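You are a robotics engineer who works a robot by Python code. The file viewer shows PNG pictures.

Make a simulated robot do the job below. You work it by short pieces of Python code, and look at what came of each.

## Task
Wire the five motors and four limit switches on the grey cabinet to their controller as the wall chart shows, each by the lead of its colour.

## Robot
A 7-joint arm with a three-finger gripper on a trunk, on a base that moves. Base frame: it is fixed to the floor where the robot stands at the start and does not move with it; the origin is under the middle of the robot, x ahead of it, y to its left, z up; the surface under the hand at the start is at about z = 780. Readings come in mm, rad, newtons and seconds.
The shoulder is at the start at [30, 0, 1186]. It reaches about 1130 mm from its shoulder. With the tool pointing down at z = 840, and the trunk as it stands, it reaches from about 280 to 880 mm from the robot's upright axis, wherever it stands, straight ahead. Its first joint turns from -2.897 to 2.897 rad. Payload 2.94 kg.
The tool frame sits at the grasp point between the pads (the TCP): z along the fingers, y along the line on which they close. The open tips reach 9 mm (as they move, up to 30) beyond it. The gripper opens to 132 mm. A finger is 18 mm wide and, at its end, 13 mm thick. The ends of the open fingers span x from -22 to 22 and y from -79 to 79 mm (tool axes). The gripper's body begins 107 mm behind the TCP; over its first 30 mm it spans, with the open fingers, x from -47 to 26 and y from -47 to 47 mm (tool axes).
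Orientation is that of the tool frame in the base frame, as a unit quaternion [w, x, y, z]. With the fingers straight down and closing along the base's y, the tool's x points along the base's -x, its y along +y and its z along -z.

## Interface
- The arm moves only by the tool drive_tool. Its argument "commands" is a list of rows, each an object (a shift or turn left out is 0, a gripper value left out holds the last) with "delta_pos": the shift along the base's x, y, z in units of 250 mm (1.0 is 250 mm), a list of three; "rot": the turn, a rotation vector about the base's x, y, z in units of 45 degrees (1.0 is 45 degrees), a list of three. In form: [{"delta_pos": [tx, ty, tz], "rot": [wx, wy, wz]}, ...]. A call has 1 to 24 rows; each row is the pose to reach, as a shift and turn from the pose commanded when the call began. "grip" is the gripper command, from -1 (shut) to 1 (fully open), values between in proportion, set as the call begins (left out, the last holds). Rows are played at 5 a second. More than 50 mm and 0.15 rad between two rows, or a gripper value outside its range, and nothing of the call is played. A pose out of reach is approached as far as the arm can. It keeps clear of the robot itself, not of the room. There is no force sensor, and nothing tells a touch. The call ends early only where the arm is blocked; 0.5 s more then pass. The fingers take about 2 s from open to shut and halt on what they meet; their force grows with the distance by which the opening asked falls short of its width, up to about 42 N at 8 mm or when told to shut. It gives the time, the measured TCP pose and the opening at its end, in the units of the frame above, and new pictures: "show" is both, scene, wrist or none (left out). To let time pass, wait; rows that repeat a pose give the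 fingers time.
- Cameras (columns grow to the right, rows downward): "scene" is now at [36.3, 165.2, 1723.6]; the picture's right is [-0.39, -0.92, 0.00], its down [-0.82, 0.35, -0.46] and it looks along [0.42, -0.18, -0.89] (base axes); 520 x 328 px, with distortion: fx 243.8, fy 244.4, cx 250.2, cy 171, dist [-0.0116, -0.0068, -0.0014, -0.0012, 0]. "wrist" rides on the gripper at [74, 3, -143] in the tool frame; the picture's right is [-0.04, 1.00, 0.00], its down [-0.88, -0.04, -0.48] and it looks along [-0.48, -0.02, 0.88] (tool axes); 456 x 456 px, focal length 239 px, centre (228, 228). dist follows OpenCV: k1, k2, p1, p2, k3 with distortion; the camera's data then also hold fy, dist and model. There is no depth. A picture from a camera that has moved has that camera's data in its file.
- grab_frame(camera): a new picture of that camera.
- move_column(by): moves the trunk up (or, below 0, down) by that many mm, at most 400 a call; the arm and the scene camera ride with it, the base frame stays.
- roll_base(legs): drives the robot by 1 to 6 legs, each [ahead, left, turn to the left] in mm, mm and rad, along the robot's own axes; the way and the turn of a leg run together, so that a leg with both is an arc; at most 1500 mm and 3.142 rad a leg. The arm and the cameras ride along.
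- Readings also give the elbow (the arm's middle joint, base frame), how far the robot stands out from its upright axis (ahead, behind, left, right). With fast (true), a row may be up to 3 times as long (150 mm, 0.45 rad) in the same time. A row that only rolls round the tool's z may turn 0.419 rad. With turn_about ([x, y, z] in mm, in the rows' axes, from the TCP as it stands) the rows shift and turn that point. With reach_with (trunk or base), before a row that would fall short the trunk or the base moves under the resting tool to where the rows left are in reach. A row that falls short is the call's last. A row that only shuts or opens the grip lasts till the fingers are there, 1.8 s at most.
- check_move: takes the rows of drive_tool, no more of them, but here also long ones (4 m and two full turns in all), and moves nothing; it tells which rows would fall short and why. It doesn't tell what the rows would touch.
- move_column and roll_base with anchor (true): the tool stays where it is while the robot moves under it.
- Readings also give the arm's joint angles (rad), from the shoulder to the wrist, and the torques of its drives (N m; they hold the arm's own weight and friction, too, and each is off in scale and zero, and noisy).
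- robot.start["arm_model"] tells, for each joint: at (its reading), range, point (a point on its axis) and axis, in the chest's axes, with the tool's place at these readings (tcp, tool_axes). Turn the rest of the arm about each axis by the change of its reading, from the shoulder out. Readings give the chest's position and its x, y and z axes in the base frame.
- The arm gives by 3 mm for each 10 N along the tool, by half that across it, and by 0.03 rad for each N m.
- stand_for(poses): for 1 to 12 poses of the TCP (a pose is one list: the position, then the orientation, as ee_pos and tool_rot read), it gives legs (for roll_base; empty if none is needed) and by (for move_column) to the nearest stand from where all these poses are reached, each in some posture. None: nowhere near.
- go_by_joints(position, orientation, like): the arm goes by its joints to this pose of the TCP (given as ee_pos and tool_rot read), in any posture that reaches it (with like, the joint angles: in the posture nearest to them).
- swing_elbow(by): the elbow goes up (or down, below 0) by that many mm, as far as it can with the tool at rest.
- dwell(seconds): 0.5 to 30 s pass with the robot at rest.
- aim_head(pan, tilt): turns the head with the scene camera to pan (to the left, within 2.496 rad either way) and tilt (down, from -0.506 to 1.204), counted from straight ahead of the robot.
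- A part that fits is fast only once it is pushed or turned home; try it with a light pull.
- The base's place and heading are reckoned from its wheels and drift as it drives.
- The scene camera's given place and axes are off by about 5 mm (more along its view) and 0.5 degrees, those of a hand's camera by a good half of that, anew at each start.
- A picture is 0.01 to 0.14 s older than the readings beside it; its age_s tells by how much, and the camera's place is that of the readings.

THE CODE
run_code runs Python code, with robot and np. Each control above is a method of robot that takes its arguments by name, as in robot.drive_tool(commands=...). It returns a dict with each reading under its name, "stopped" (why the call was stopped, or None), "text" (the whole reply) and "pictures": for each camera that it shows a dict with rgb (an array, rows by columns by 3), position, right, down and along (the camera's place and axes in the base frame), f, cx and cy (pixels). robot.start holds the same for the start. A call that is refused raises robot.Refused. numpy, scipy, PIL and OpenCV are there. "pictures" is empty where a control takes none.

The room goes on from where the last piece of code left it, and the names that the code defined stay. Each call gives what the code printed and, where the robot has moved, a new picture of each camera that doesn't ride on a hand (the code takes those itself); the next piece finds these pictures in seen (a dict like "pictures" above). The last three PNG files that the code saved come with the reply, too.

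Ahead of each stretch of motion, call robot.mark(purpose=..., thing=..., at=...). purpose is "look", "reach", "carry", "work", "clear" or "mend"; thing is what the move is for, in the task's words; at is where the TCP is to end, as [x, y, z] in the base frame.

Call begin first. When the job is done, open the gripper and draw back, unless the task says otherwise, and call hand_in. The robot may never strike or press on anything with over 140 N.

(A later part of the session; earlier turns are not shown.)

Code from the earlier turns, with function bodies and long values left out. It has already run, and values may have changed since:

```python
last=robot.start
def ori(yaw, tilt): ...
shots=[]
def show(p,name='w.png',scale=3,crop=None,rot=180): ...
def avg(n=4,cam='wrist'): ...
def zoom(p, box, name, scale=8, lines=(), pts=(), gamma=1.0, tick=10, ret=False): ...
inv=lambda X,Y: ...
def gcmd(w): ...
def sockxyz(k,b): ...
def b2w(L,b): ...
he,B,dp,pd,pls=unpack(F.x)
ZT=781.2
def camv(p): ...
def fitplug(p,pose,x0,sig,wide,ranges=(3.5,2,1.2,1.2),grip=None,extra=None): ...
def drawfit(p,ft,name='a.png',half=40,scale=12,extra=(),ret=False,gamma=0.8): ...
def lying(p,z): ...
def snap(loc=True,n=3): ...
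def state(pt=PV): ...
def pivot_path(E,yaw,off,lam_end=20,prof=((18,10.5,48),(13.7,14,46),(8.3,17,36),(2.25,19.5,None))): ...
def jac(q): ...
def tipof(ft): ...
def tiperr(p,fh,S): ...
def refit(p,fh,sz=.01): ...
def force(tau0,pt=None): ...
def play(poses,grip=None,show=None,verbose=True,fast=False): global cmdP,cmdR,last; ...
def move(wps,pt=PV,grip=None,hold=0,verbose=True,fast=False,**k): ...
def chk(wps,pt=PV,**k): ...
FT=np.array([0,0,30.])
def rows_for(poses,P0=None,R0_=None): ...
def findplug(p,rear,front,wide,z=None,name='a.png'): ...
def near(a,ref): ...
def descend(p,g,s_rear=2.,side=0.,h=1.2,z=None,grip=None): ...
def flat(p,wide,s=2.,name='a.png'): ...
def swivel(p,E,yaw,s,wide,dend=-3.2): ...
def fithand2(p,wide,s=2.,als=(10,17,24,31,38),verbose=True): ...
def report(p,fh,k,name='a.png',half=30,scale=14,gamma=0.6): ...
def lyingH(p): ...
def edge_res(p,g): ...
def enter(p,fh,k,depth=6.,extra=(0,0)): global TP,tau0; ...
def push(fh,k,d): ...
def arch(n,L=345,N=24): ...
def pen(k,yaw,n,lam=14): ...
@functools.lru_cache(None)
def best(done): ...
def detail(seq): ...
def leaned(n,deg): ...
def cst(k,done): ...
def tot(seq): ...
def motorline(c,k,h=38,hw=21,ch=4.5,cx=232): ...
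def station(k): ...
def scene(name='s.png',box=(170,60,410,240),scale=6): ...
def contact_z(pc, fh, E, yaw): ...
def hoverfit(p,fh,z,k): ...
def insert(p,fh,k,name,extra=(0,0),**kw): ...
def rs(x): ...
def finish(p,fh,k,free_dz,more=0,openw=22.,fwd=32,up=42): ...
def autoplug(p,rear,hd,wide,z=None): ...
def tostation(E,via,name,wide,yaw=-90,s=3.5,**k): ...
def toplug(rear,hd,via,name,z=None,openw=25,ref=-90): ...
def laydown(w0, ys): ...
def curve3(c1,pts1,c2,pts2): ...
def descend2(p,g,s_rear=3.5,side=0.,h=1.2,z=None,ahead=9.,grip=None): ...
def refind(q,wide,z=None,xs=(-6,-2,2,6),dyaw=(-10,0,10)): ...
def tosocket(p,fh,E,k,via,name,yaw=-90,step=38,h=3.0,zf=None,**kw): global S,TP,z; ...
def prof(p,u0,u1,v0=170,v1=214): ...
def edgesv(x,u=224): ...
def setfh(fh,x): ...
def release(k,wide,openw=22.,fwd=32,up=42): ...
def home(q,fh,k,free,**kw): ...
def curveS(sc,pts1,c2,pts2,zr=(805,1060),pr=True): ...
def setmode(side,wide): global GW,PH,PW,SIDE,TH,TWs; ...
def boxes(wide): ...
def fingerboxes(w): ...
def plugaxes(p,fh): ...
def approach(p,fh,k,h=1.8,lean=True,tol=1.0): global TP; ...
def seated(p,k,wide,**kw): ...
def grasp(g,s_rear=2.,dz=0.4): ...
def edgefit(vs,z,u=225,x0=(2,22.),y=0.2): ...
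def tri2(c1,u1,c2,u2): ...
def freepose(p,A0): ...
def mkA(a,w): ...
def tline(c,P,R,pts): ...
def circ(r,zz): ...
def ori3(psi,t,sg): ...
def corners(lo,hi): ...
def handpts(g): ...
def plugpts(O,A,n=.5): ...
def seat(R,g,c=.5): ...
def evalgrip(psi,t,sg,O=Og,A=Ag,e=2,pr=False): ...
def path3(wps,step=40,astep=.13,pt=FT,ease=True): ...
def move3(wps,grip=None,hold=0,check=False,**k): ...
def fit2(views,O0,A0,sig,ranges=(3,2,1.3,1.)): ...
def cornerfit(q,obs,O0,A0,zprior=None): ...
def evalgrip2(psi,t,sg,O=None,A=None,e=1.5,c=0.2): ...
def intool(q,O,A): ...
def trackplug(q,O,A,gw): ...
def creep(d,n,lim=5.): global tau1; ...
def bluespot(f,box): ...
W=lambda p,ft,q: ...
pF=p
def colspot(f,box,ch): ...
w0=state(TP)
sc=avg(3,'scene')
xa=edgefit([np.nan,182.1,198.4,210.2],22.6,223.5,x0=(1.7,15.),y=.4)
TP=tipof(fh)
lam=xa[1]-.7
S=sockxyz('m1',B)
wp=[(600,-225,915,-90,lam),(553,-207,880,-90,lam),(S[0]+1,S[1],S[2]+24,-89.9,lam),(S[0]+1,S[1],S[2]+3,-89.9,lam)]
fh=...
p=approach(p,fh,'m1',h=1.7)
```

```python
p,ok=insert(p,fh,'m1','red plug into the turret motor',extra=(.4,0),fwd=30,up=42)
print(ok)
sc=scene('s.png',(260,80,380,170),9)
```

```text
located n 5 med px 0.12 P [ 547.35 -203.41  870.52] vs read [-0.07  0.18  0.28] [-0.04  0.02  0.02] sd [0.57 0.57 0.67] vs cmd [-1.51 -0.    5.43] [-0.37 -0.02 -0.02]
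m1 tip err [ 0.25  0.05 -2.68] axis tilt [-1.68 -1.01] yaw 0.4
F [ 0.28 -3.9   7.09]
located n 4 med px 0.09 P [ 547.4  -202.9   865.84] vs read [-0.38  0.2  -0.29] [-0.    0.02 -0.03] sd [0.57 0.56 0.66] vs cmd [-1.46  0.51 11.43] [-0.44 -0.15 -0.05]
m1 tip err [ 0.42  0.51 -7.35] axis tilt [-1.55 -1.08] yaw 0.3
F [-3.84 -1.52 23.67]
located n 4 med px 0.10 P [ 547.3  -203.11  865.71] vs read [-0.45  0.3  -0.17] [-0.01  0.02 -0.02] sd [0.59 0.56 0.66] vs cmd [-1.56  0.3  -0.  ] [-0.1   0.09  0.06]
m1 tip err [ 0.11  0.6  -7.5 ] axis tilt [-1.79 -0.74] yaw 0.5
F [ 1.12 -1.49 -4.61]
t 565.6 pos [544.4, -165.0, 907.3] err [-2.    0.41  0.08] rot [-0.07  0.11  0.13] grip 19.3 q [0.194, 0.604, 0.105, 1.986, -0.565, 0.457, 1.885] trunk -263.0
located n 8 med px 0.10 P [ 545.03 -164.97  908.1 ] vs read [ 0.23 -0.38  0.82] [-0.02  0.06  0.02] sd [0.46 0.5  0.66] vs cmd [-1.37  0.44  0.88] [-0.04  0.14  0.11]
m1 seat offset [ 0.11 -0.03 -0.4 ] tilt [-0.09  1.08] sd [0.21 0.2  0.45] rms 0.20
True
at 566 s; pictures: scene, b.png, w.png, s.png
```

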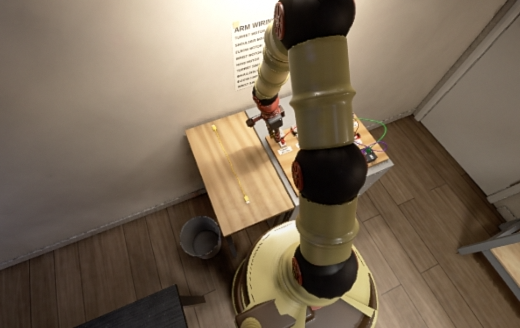

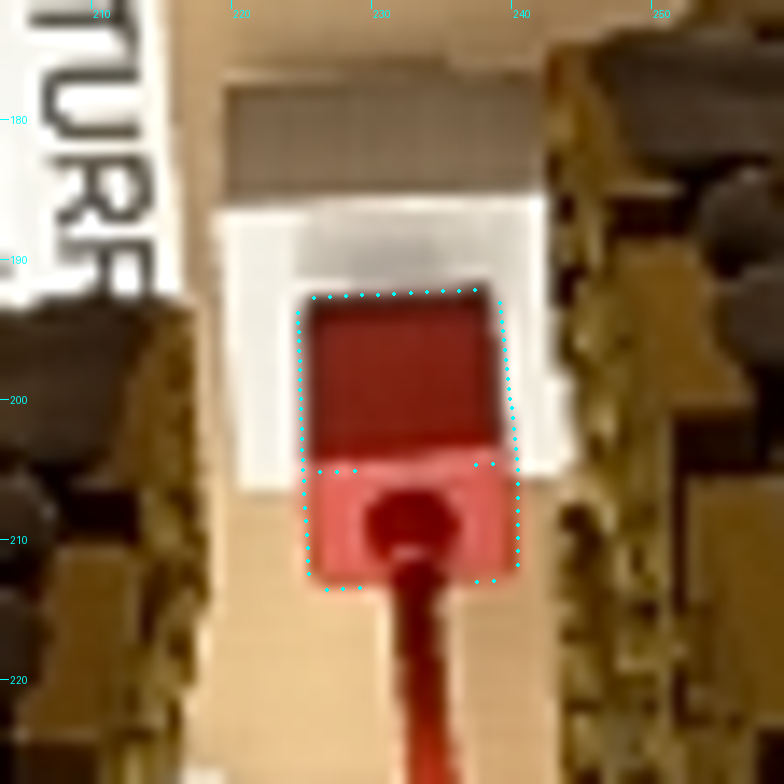

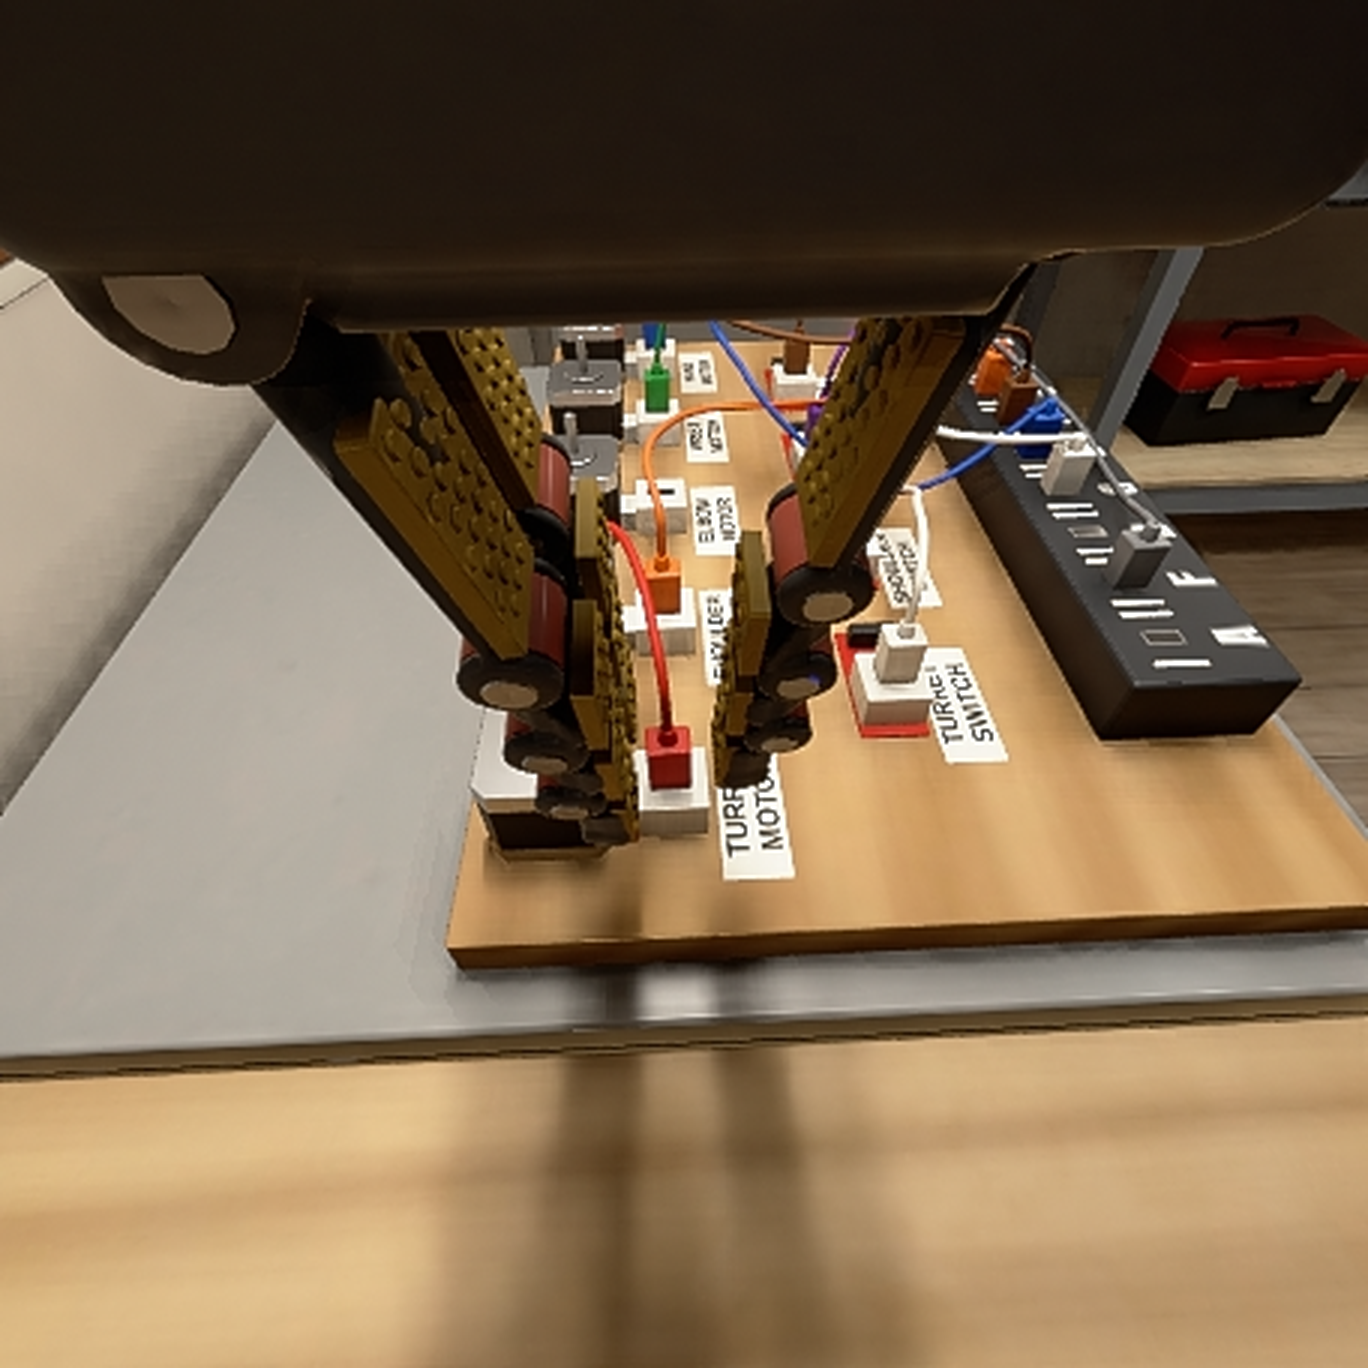

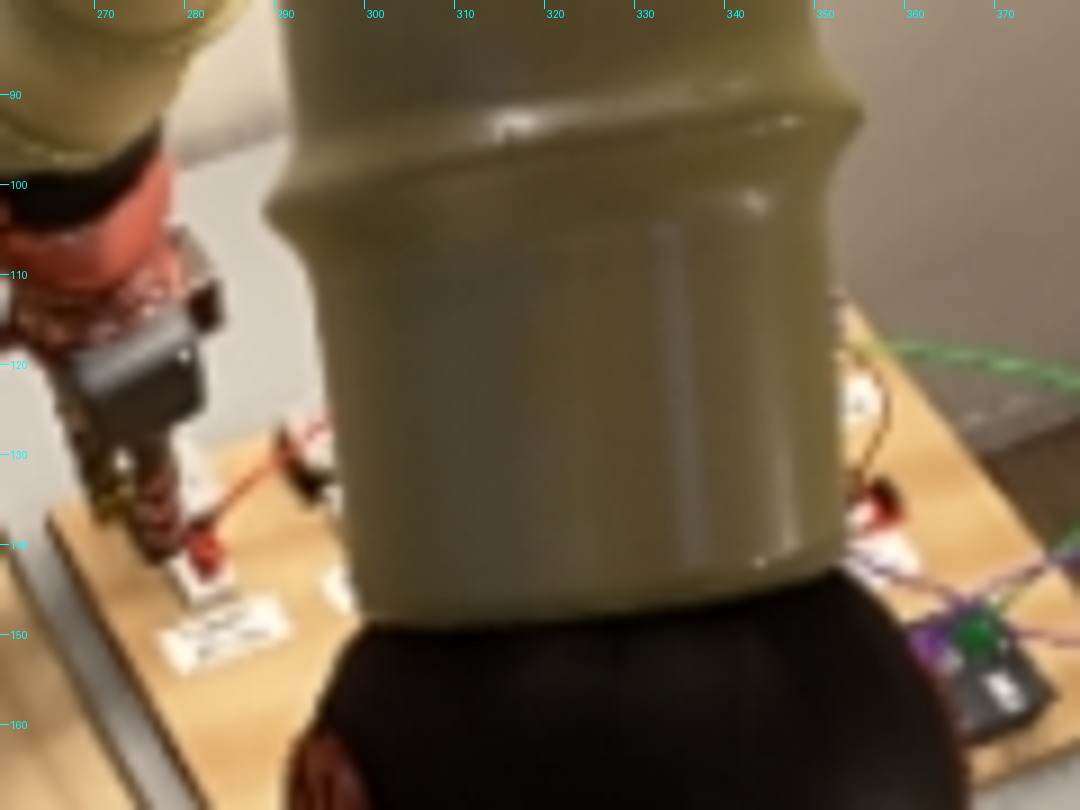

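```python
robot.mark(purpose='reach',thing='free red plug',at=[675,-490,845])
wp=[(590,-185,915,-78,9),(650,-300,925,-40,2),(672,-420,895,0,0)]
if chk(wp,FT): move(wp,FT,grip=gcmd(25))
p=snap();show(p)
sc=scene('s.png',(280,70,400,170),9)
```

```text
13 rows: every row is in reach
t 568.6 pos [668.9, -419.1, 926.4] err [-3.1  0.9  1.4] rot [ 0.11 -0.34 -0.11] grip 25.4 q [0.585, 1.038, -0.089, 1.251, 0.007, 0.934, -0.585] trunk -263.0
located n 1 med px 0.01 P [ 670.09 -419.04  926.42] vs read [ 0.74  0.5  -0.09] [ 0.01 -0.02 -0.02] sd [0.5  0.52 1.46] vs cmd [-1.91  0.96  1.42] [ 0.16 -0.32 -0.21]
at 569 s; pictures: scene, w.png, s.png
```

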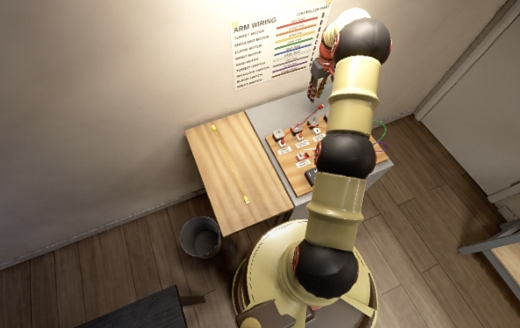

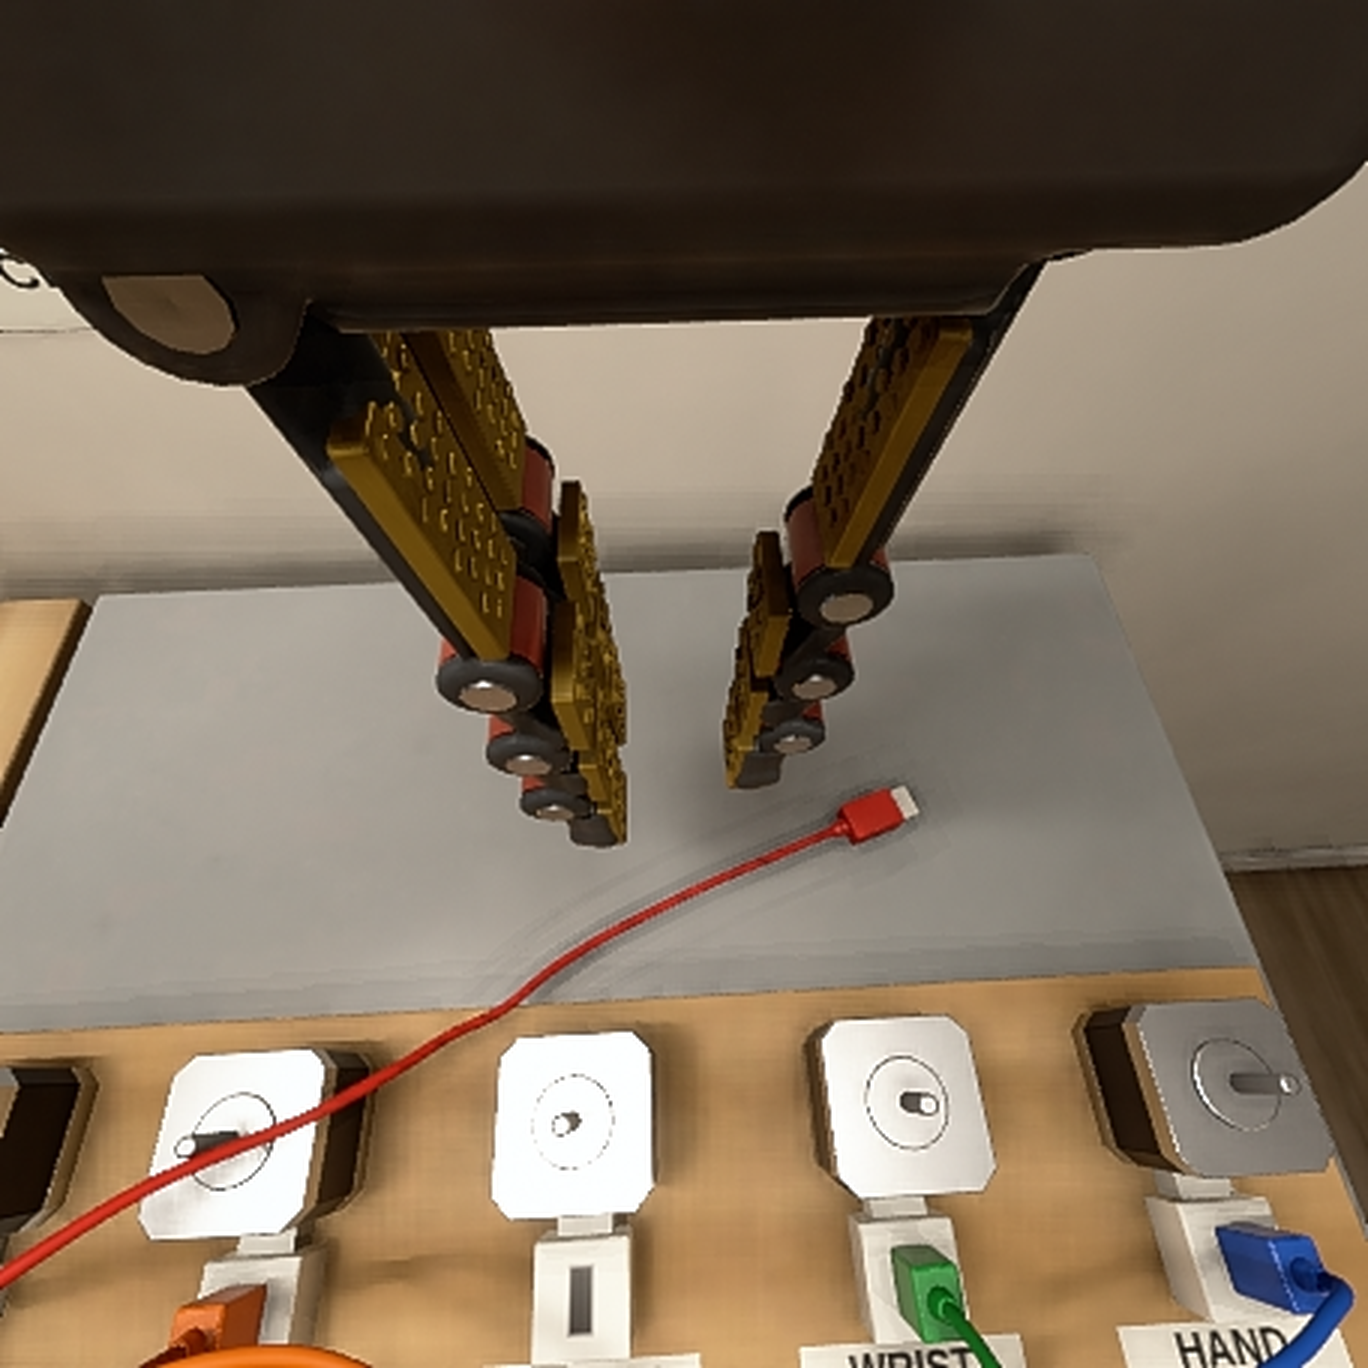

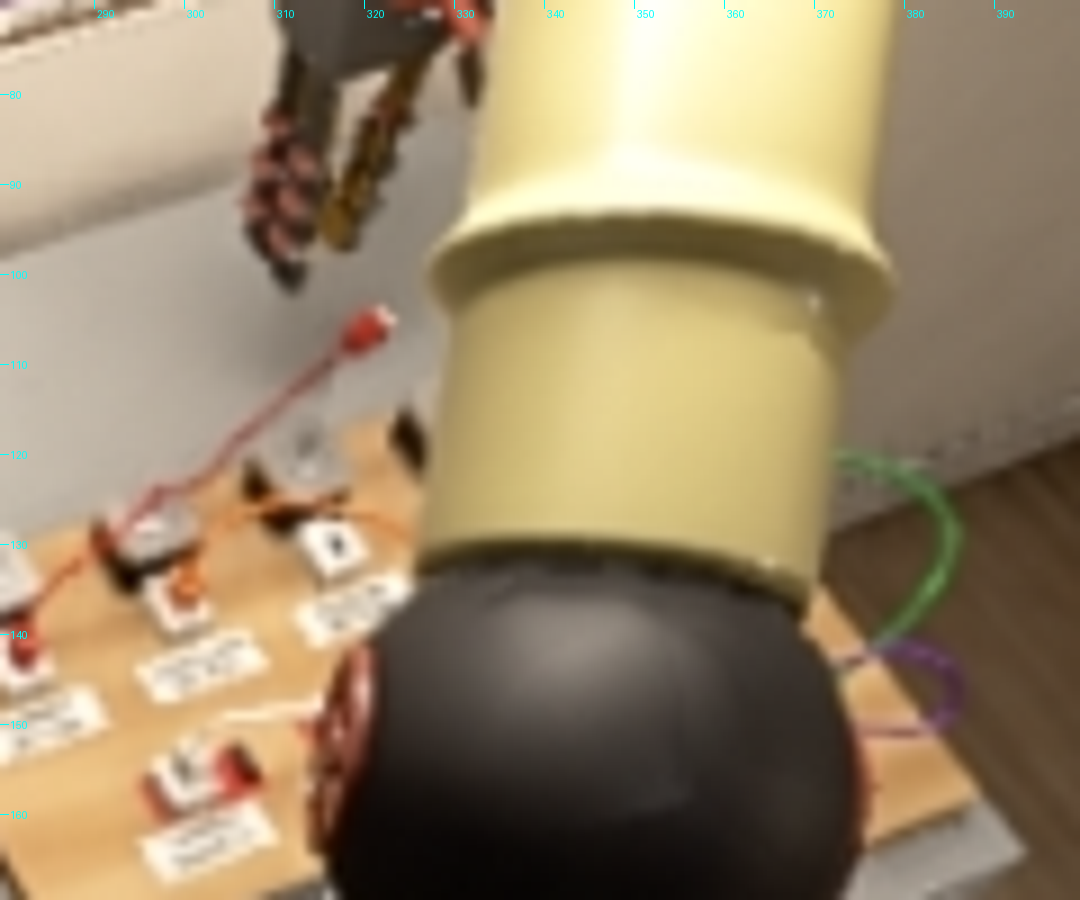

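```python
pm1=[s_ for s_ in shots if np.linalg.norm(s_['cmdP']-[547.76,-204.17,876.14])<1.5 and 'Pv' in s_][-1]
cF=camv(pF)
G_=curveS(cF,[inv(*u) for u in [(685,730),(700,717),(712,698),(722,670),(728,620),(715,575),(690,535)]],camv(pm1),[(1262,522),(1228,503),(1200,478),(1180,450),(1160,425),(1135,398),(1100,365),(1065,332),(1030,300)],zr=(840,930))
g=findplug(p,(845,822),(895,803),True)
rear=g['x'][:2];hd=np.degrees(g['x'][2])
p=toplug(rear,hd,[(678,-462,868,62,0)],'free red plug',ref=90)
g=fitplug(p,lying(p,ZT),list(g['x'][:3])+[0],np.array([2.5,2.5,.06,.7]),True);print(g['x'][:2],np.degrees(g['x'][2]),g['rms']);drawfit(p,g,'a.png',half=45,scale=9)
```

```text
(227.16666666666666, 212.16666666666666) [ 352. -300.  858.] 0.2
(222.16666666666666, 216.5) [ 346. -312.  852.] 0.2
(218.16666666666666, 222.83333333333334) [ 341. -326.  848.] 0.0
(214.83333333333334, 232.16666666666666) [ 335. -348.  844.] 0.2
(212.83333333333334, 248.83333333333334) [ 330. -383.  842.] 0.1
(217.16666666666666, 263.83333333333337) [ 333. -414.  846.] 0.1
(225.5, 277.16666666666663) [ 344. -441.  852.] 0.2
plug rear [ 683.75 -487.19] heading -70.9 dz -0.2 rms 0.19
15 rows: every row is in reach
t 572.6 pos [683.2, -484.5, 845.1] err [-0.91 -0.61  1.9 ] rot [0.32 0.05 0.07] grip 25.4 q [0.641, 1.274, -0.075, 0.944, 0.005, 0.998, -2.546] trunk -263.0
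no board patches; P [ 682.75 -484.81  845.49] vs cmd [-1.35 -0.92  2.29]
[ 683.18 -488.63] -71.64097437743091 0.20435016529555644
at 573 s; pictures: scene, w.png, a.png
```

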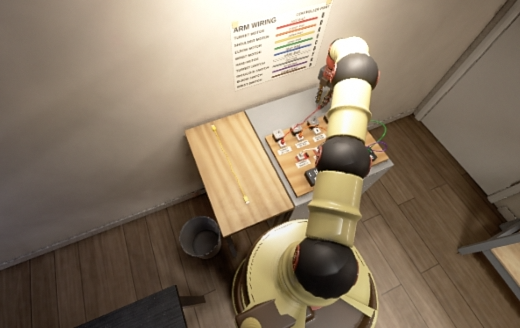

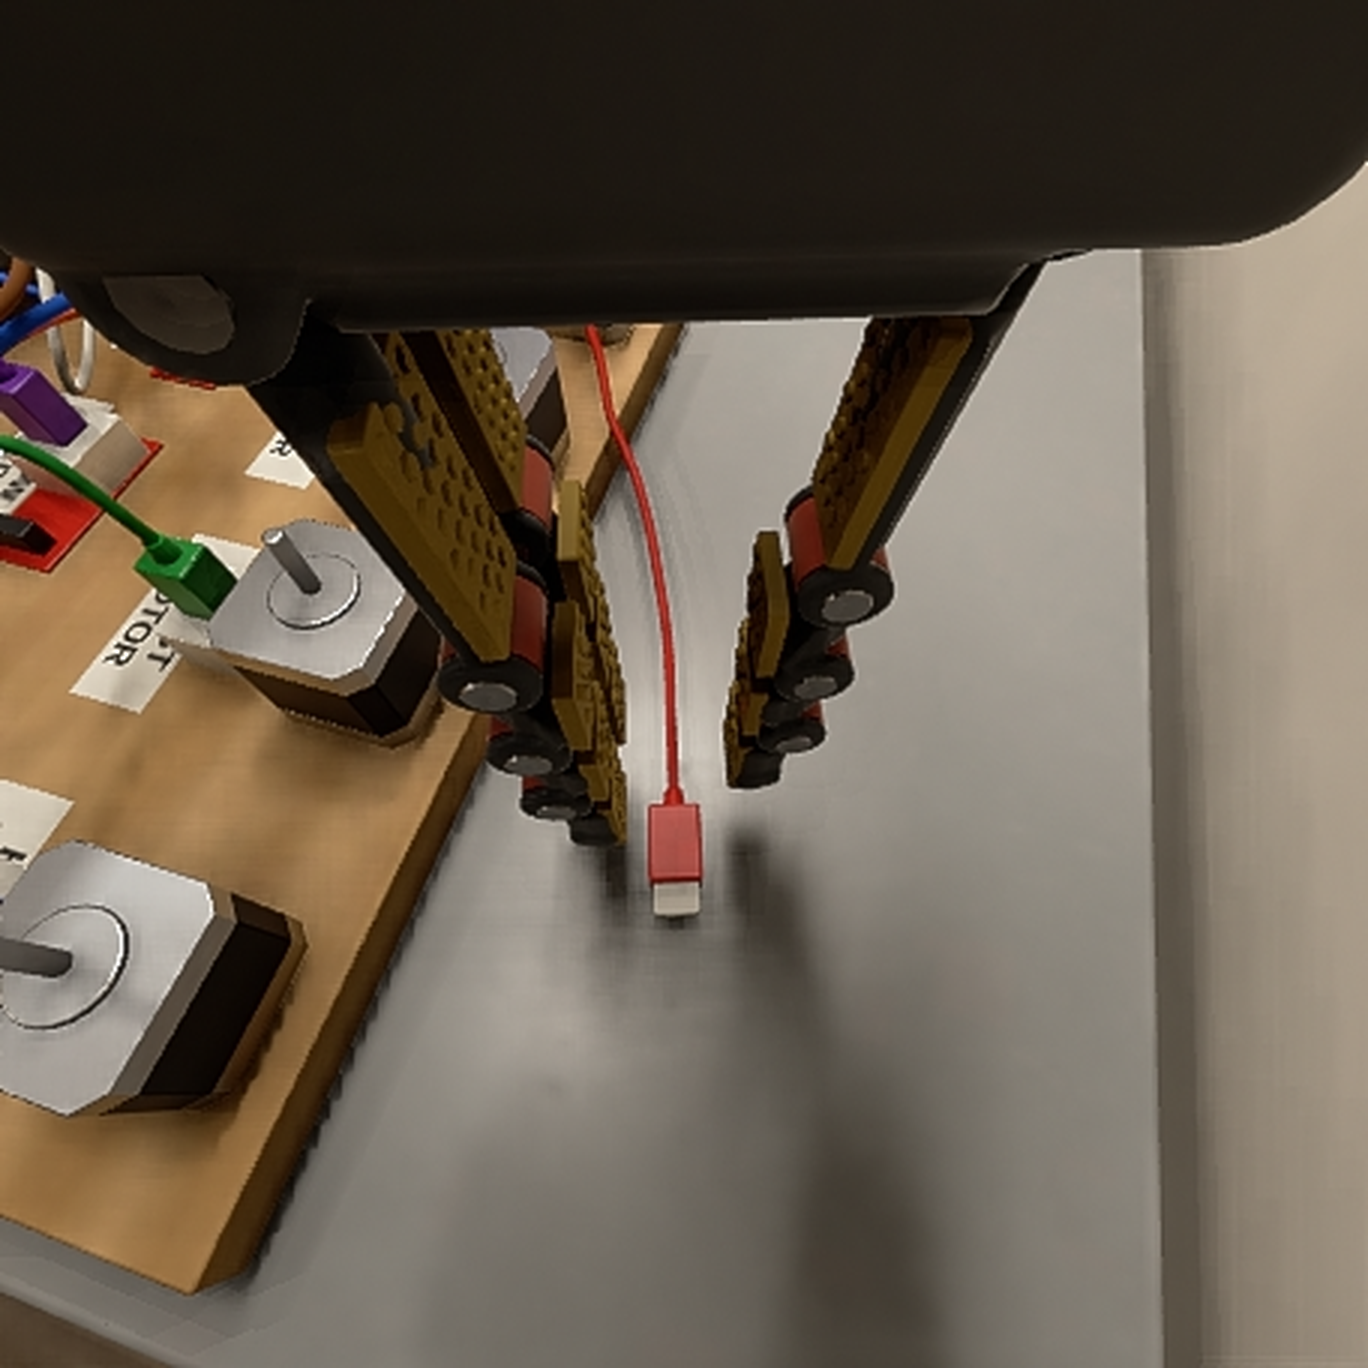

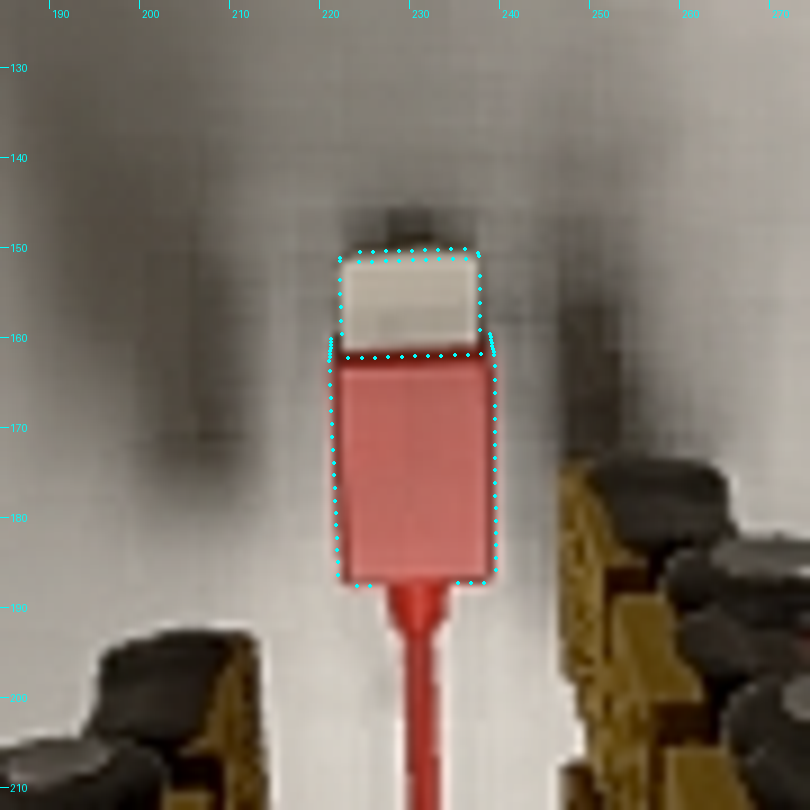

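```python
p,g=descend(p,g,3.5,0,1.6)
E=b2w((232,180-180+21,38.3),B);print(E,station('m3'))
w0=state();q_=E+[1.5,27,0]
via=[w0+[-3,5,38,0,0],(660,-415,897,102,14),(615,E[1]+26,914,94,36)]
chk(via+[list(q_+[0,0,36])+[90,47],list(q_+[0,0,9])+[90,48]]+pivot_path(E,90,np.zeros(3)))
```

```text
t 573.7 pos [680.6, -483.2, 811.6] err [-2.89  1.32  1.09] rot [0.43 0.4  0.29] grip 25.4 q [0.641, 1.316, -0.061, 0.918, 0.005, 0.97, -2.539] trunk -263.0
no board patches; P [ 680.84 -483.22  812.41] vs cmd [-2.65  1.3   1.9 ]
in tool [ 5.07 -0.51 26.2 ] yaw err 0.1 rms 0.21 tip height 1.2 [-1.03, -45.15, -26.79, -10.95, -0.1, 0.22, 0.02]
[ 588.93 -366.32  841.58] [ 589.02 -408.32  841.58]
14 rows: every row is in reach
at 574 s; pictures: scene, b.png
```

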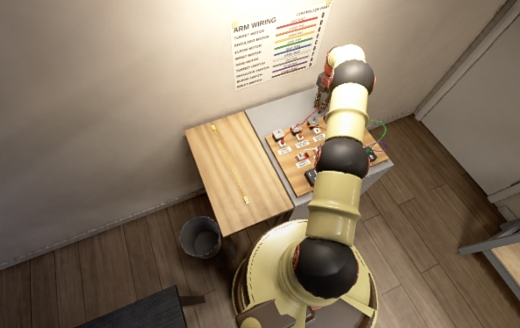

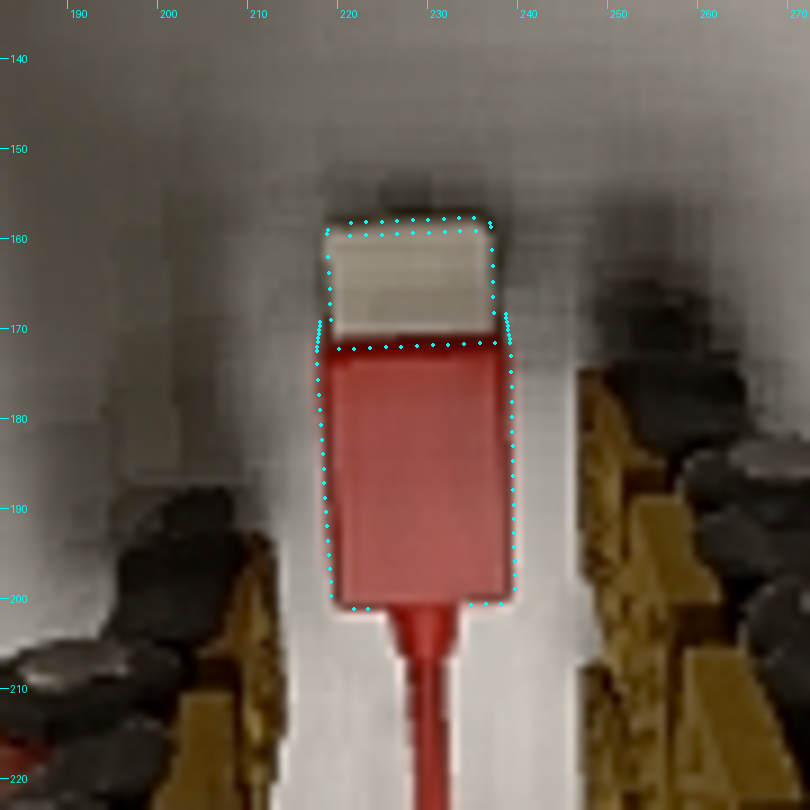

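```python
grasp(g,3.5,dz=0.2)
if 13.5<last['grip_width']<16.5:
    w0=state()
    p,fh=tostation(E,[w0+[-3,5,38,0,0],(660,-410,897,102,14),(615,E[1]+26,914,94,36)],'free red plug',True,yaw=90)
```

```text
t 575.1 pos [683.4, -485.5, 812.5] err [-1.07  0.34  1.79] rot [ 0.25 -0.04  0.19] grip 15.4 q [0.642, 1.316, -0.061, 0.916, 0.007, 0.965, -2.543] trunk -263.0
10 rows: every row is in reach
t 577.5 pos [589.4, -353.4, 873.2] err [-1.03 -0.07  1.26] rot [ 0.24  0.1  -0.22] grip 15.4 q [0.78, 1.262, 0.002, 1.012, 0.56, 1.534, -2.573] trunk -263.0
located n 2 med px 0.09 P [ 589.53 -352.37  874.55] vs read [0.8  1.03 0.56] [ 0.01  0.02 -0.02] sd [0.31 0.62 0.52] vs cmd [-0.9   0.95  2.61] [ 0.24  0.18 -0.15]
in hand [ 3.83 -0.71 24.98] 89.2 rms 0.31
pivot at [ 0.57 28.04 11.67]
at 577 s; pictures: scene, w.png, a.png
```

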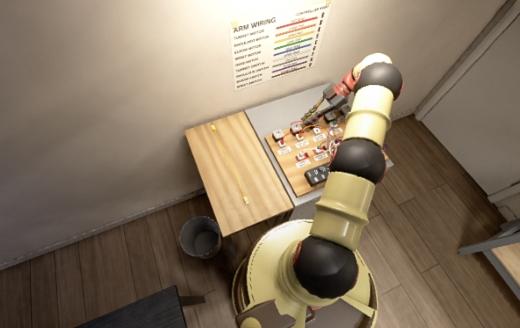

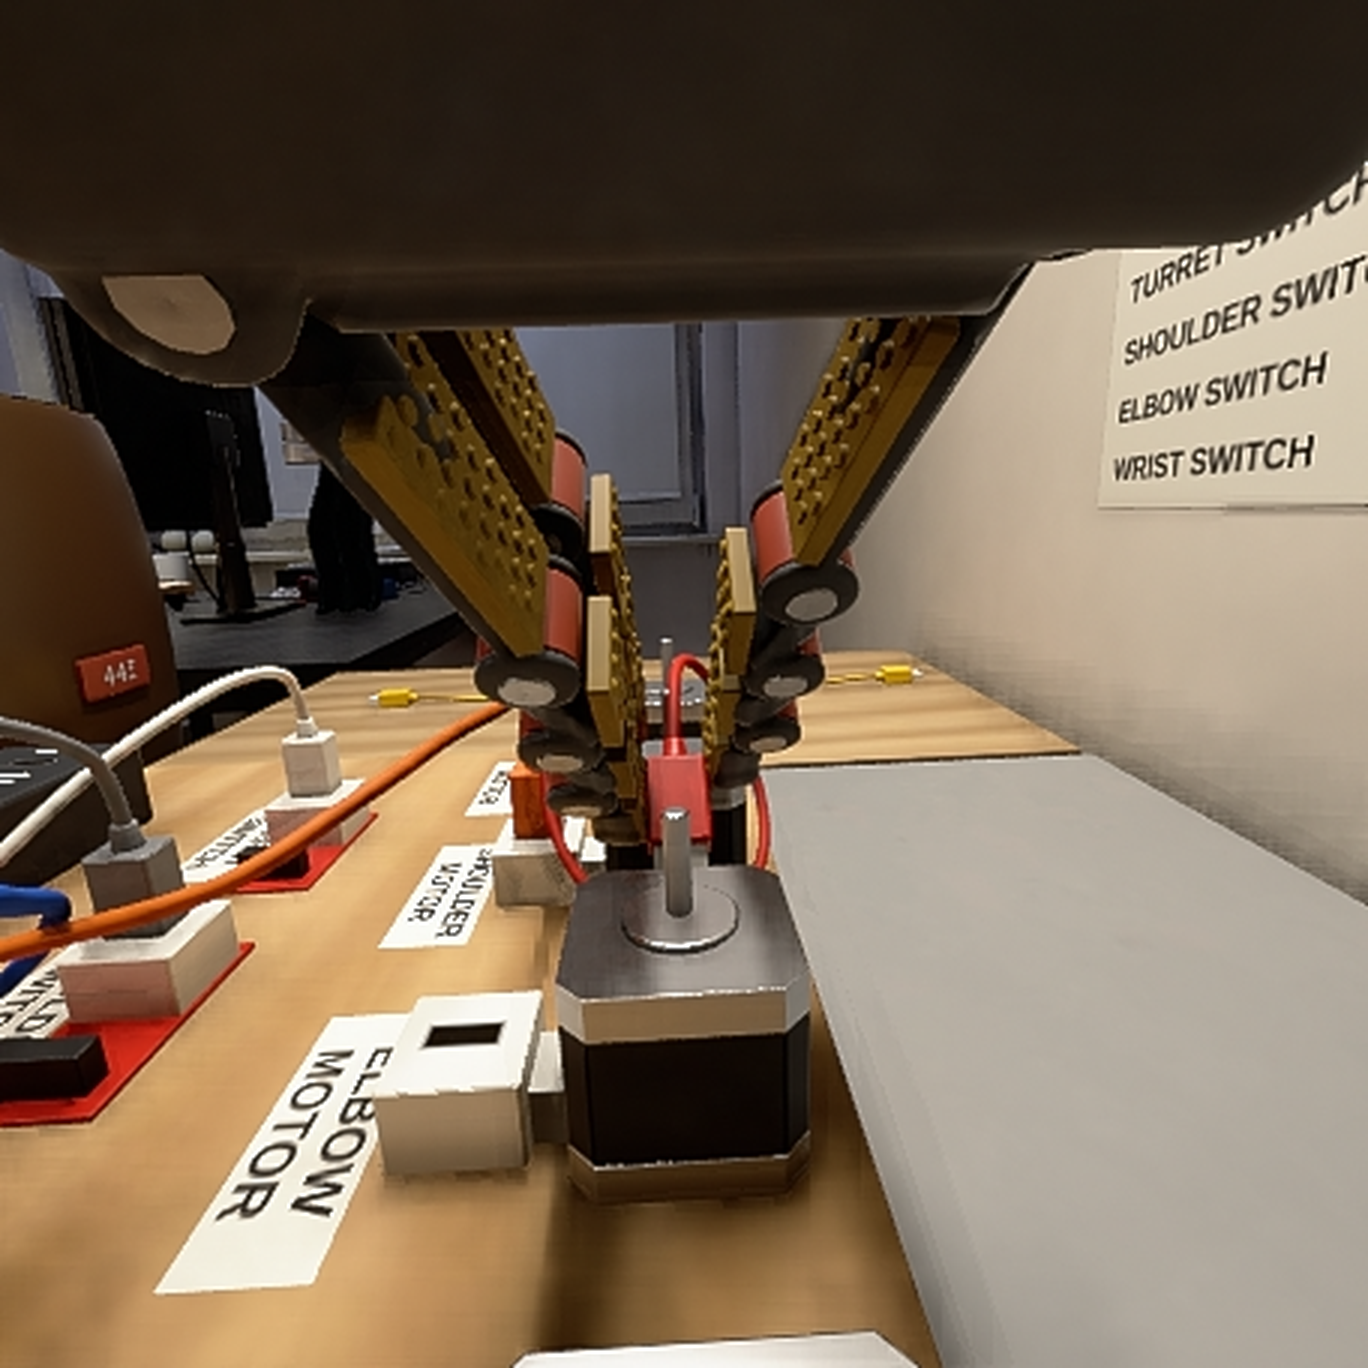

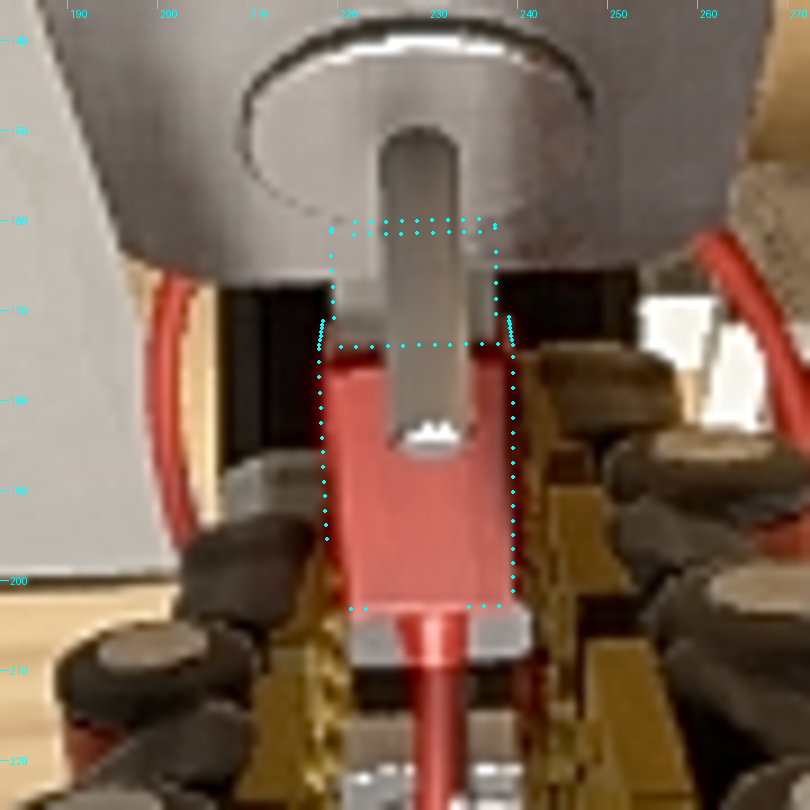

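```python
robot.mark(purpose='work',thing='free red plug',at=list(E+[0,0,50]))
p,fh=swivel(p,E,90,3.6,True,-2.8)
prof(p,222,225,172,212);print(edgesv(fh['x'],223.5));show(p)
```

```text
t 580.5 pos [586.0, -370.4, 885.9] err [-2.93  2.02  1.06] rot [1.03 0.16 0.03] grip 15.4 q [0.7, 0.963, 0.086, 1.306, 0.323, 1.051, -2.47] trunk -263.0
located n 4 med px 0.08 P [ 586.59 -369.06  886.38] vs read [1.13 1.23 0.74] [ 0.05  0.03 -0.01] sd [0.25 0.44 0.78] vs cmd [-2.34  3.36  1.54] [1.05 0.23 0.01]
in hand [ 2.04  0.1  22.04] alpha 22.3 rms 0.39 [0.25 0.78 0.75 0.05]
tongue top root/tip (back,up) [(np.float64(0.7), np.float64(1.7)), (np.float64(0.5), np.float64(-6.0))]
172 [80 72 62] | 173 [82 73 63] | 174 [78 69 60] | 175 [134 127 118] | 176 [190 185 180] | 177 [199 192 184] | 178 [215 208 199] | 179 [196 189 183] | 180 [109  92  85] | 181 [40 12  8] | 182 [41  2  1] | 183 [47  4  2] | 184 [48  3  2] | 185 [51  4  2] | 186 [52  3  2] | 187 [52  4  2] | 188 [54  3  2] | 189 [55  3  2] | 190 [56  3  2] | 191 [56  4  3] | 192 [54  3  2] | 193 [51  2  2] | 194 [48  2  2] | 195 [47  2  1] | 196 [45  2  0] | 197 [43  1  0] | 198 [45  0  0] | 199 [62  0  0] | 200 [152  56  47] | 201 [217  94  83] | 202 [191  56  42] | 203 [194  54  40] | 204 [194  54  39] | 205 [189  50  36] | 206 [186  49  34] | 207 [186  48  33] | 208 [184  47  33] | 209 [180  56  41] | 210 [128  35  23] | 211 [50  2  0] | 
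[176.78 179.69 199.18 209.57]
at 580 s; pictures: scene, a.png, w.png
```

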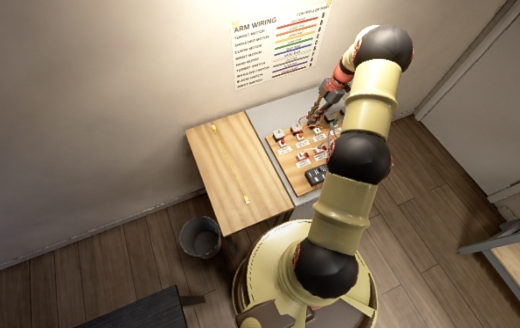

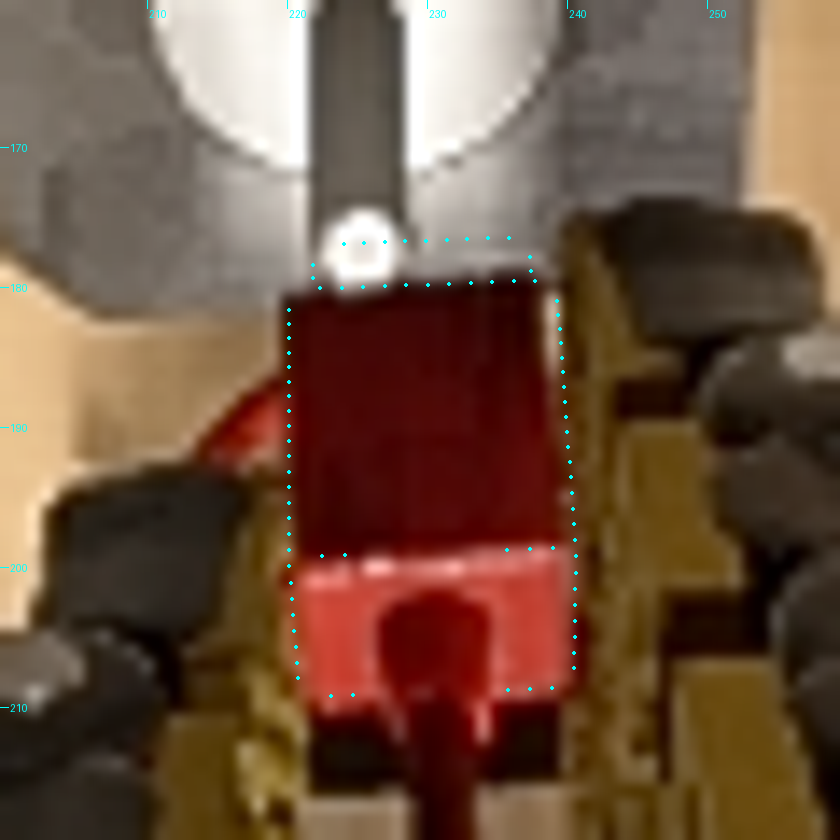

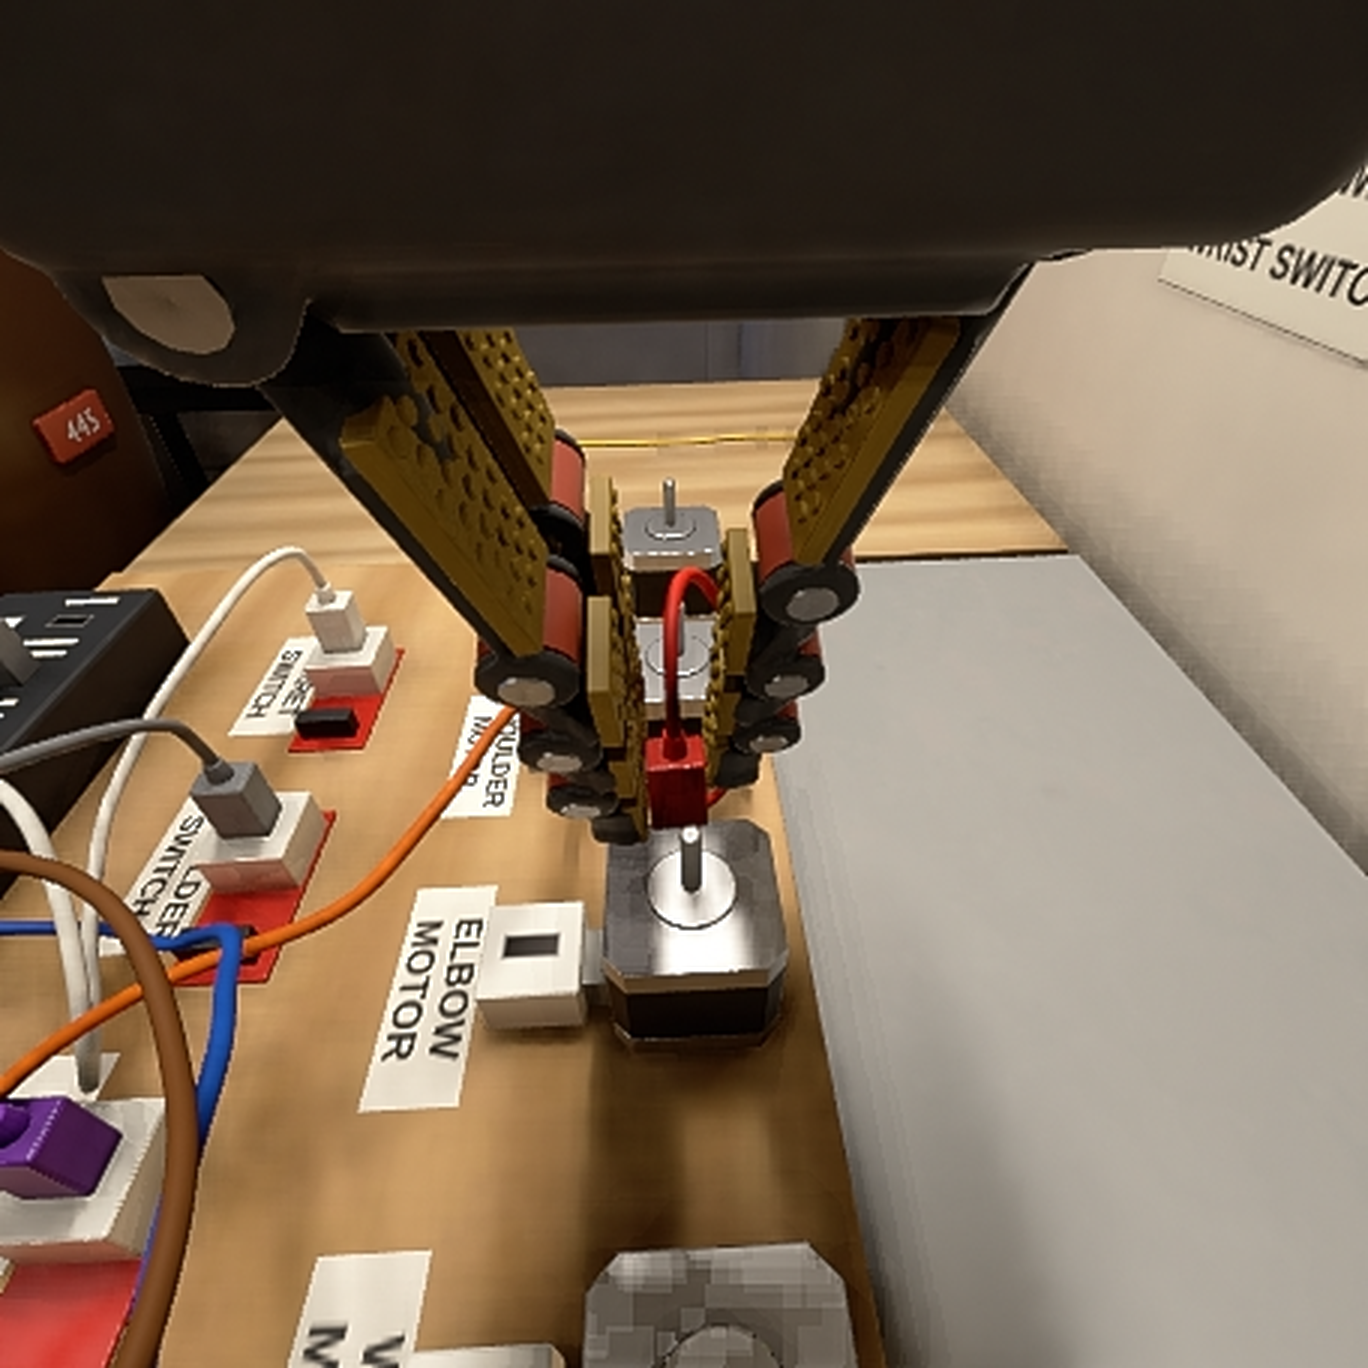

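```python
xa=edgefit([np.nan,180.2,199.8,210.2],22.3,223.5,x0=(1.7,22.),y=.1)
fh=setfh(fh,[xa[0],.1,22.3,np.radians(xa[1]),0,0])
p,fh=tosocket(p,fh,E,'B',[(590,-350,930),(570,-335,1080),(470,-335,1075),(376,-322,965)],'free red plug',yaw=90,zf=22.3,step=38)
sc=scene('s.png',(260,100,380,200),9)
```

```text
z 22.3 x,alpha [ 1.48 22.55] res [ 0.04  0.04 -0.08]
17 rows: every row is in reach
t 584.9 pos [356.3, -326.3, 891.1] err [-1.63 -0.15  0.03] rot [ 0.22 -0.06 -0.19] grip 15.4 q [0.92, 0.56, 0.34, 1.808, 0.333, 0.764, -2.77] trunk -263.0
located n 7 med px 0.13 P [ 355.96 -326.05  891.71] vs read [-0.25  0.09  0.17] [-0.01  0.08  0.01] sd [0.22 0.24 0.55] vs cmd [-1.98  0.1   0.65] [ 0.18  0.03 -0.13]
[(16.6, 1.6, 2.03), (23.3, 1.6, 2.22), (23.7, 1.5, 2.12), (23.5, 1.6, 2.19), (24.8, 1.2, 2.36)] -> [ 1.2   0.51 22.3 ] 24.8
B tip err [-0.49 -0.63  3.82] axis tilt [ 1.73 -3.05] yaw 0.3
at 585 s; pictures: scene, w.png, a.png, s.png
```

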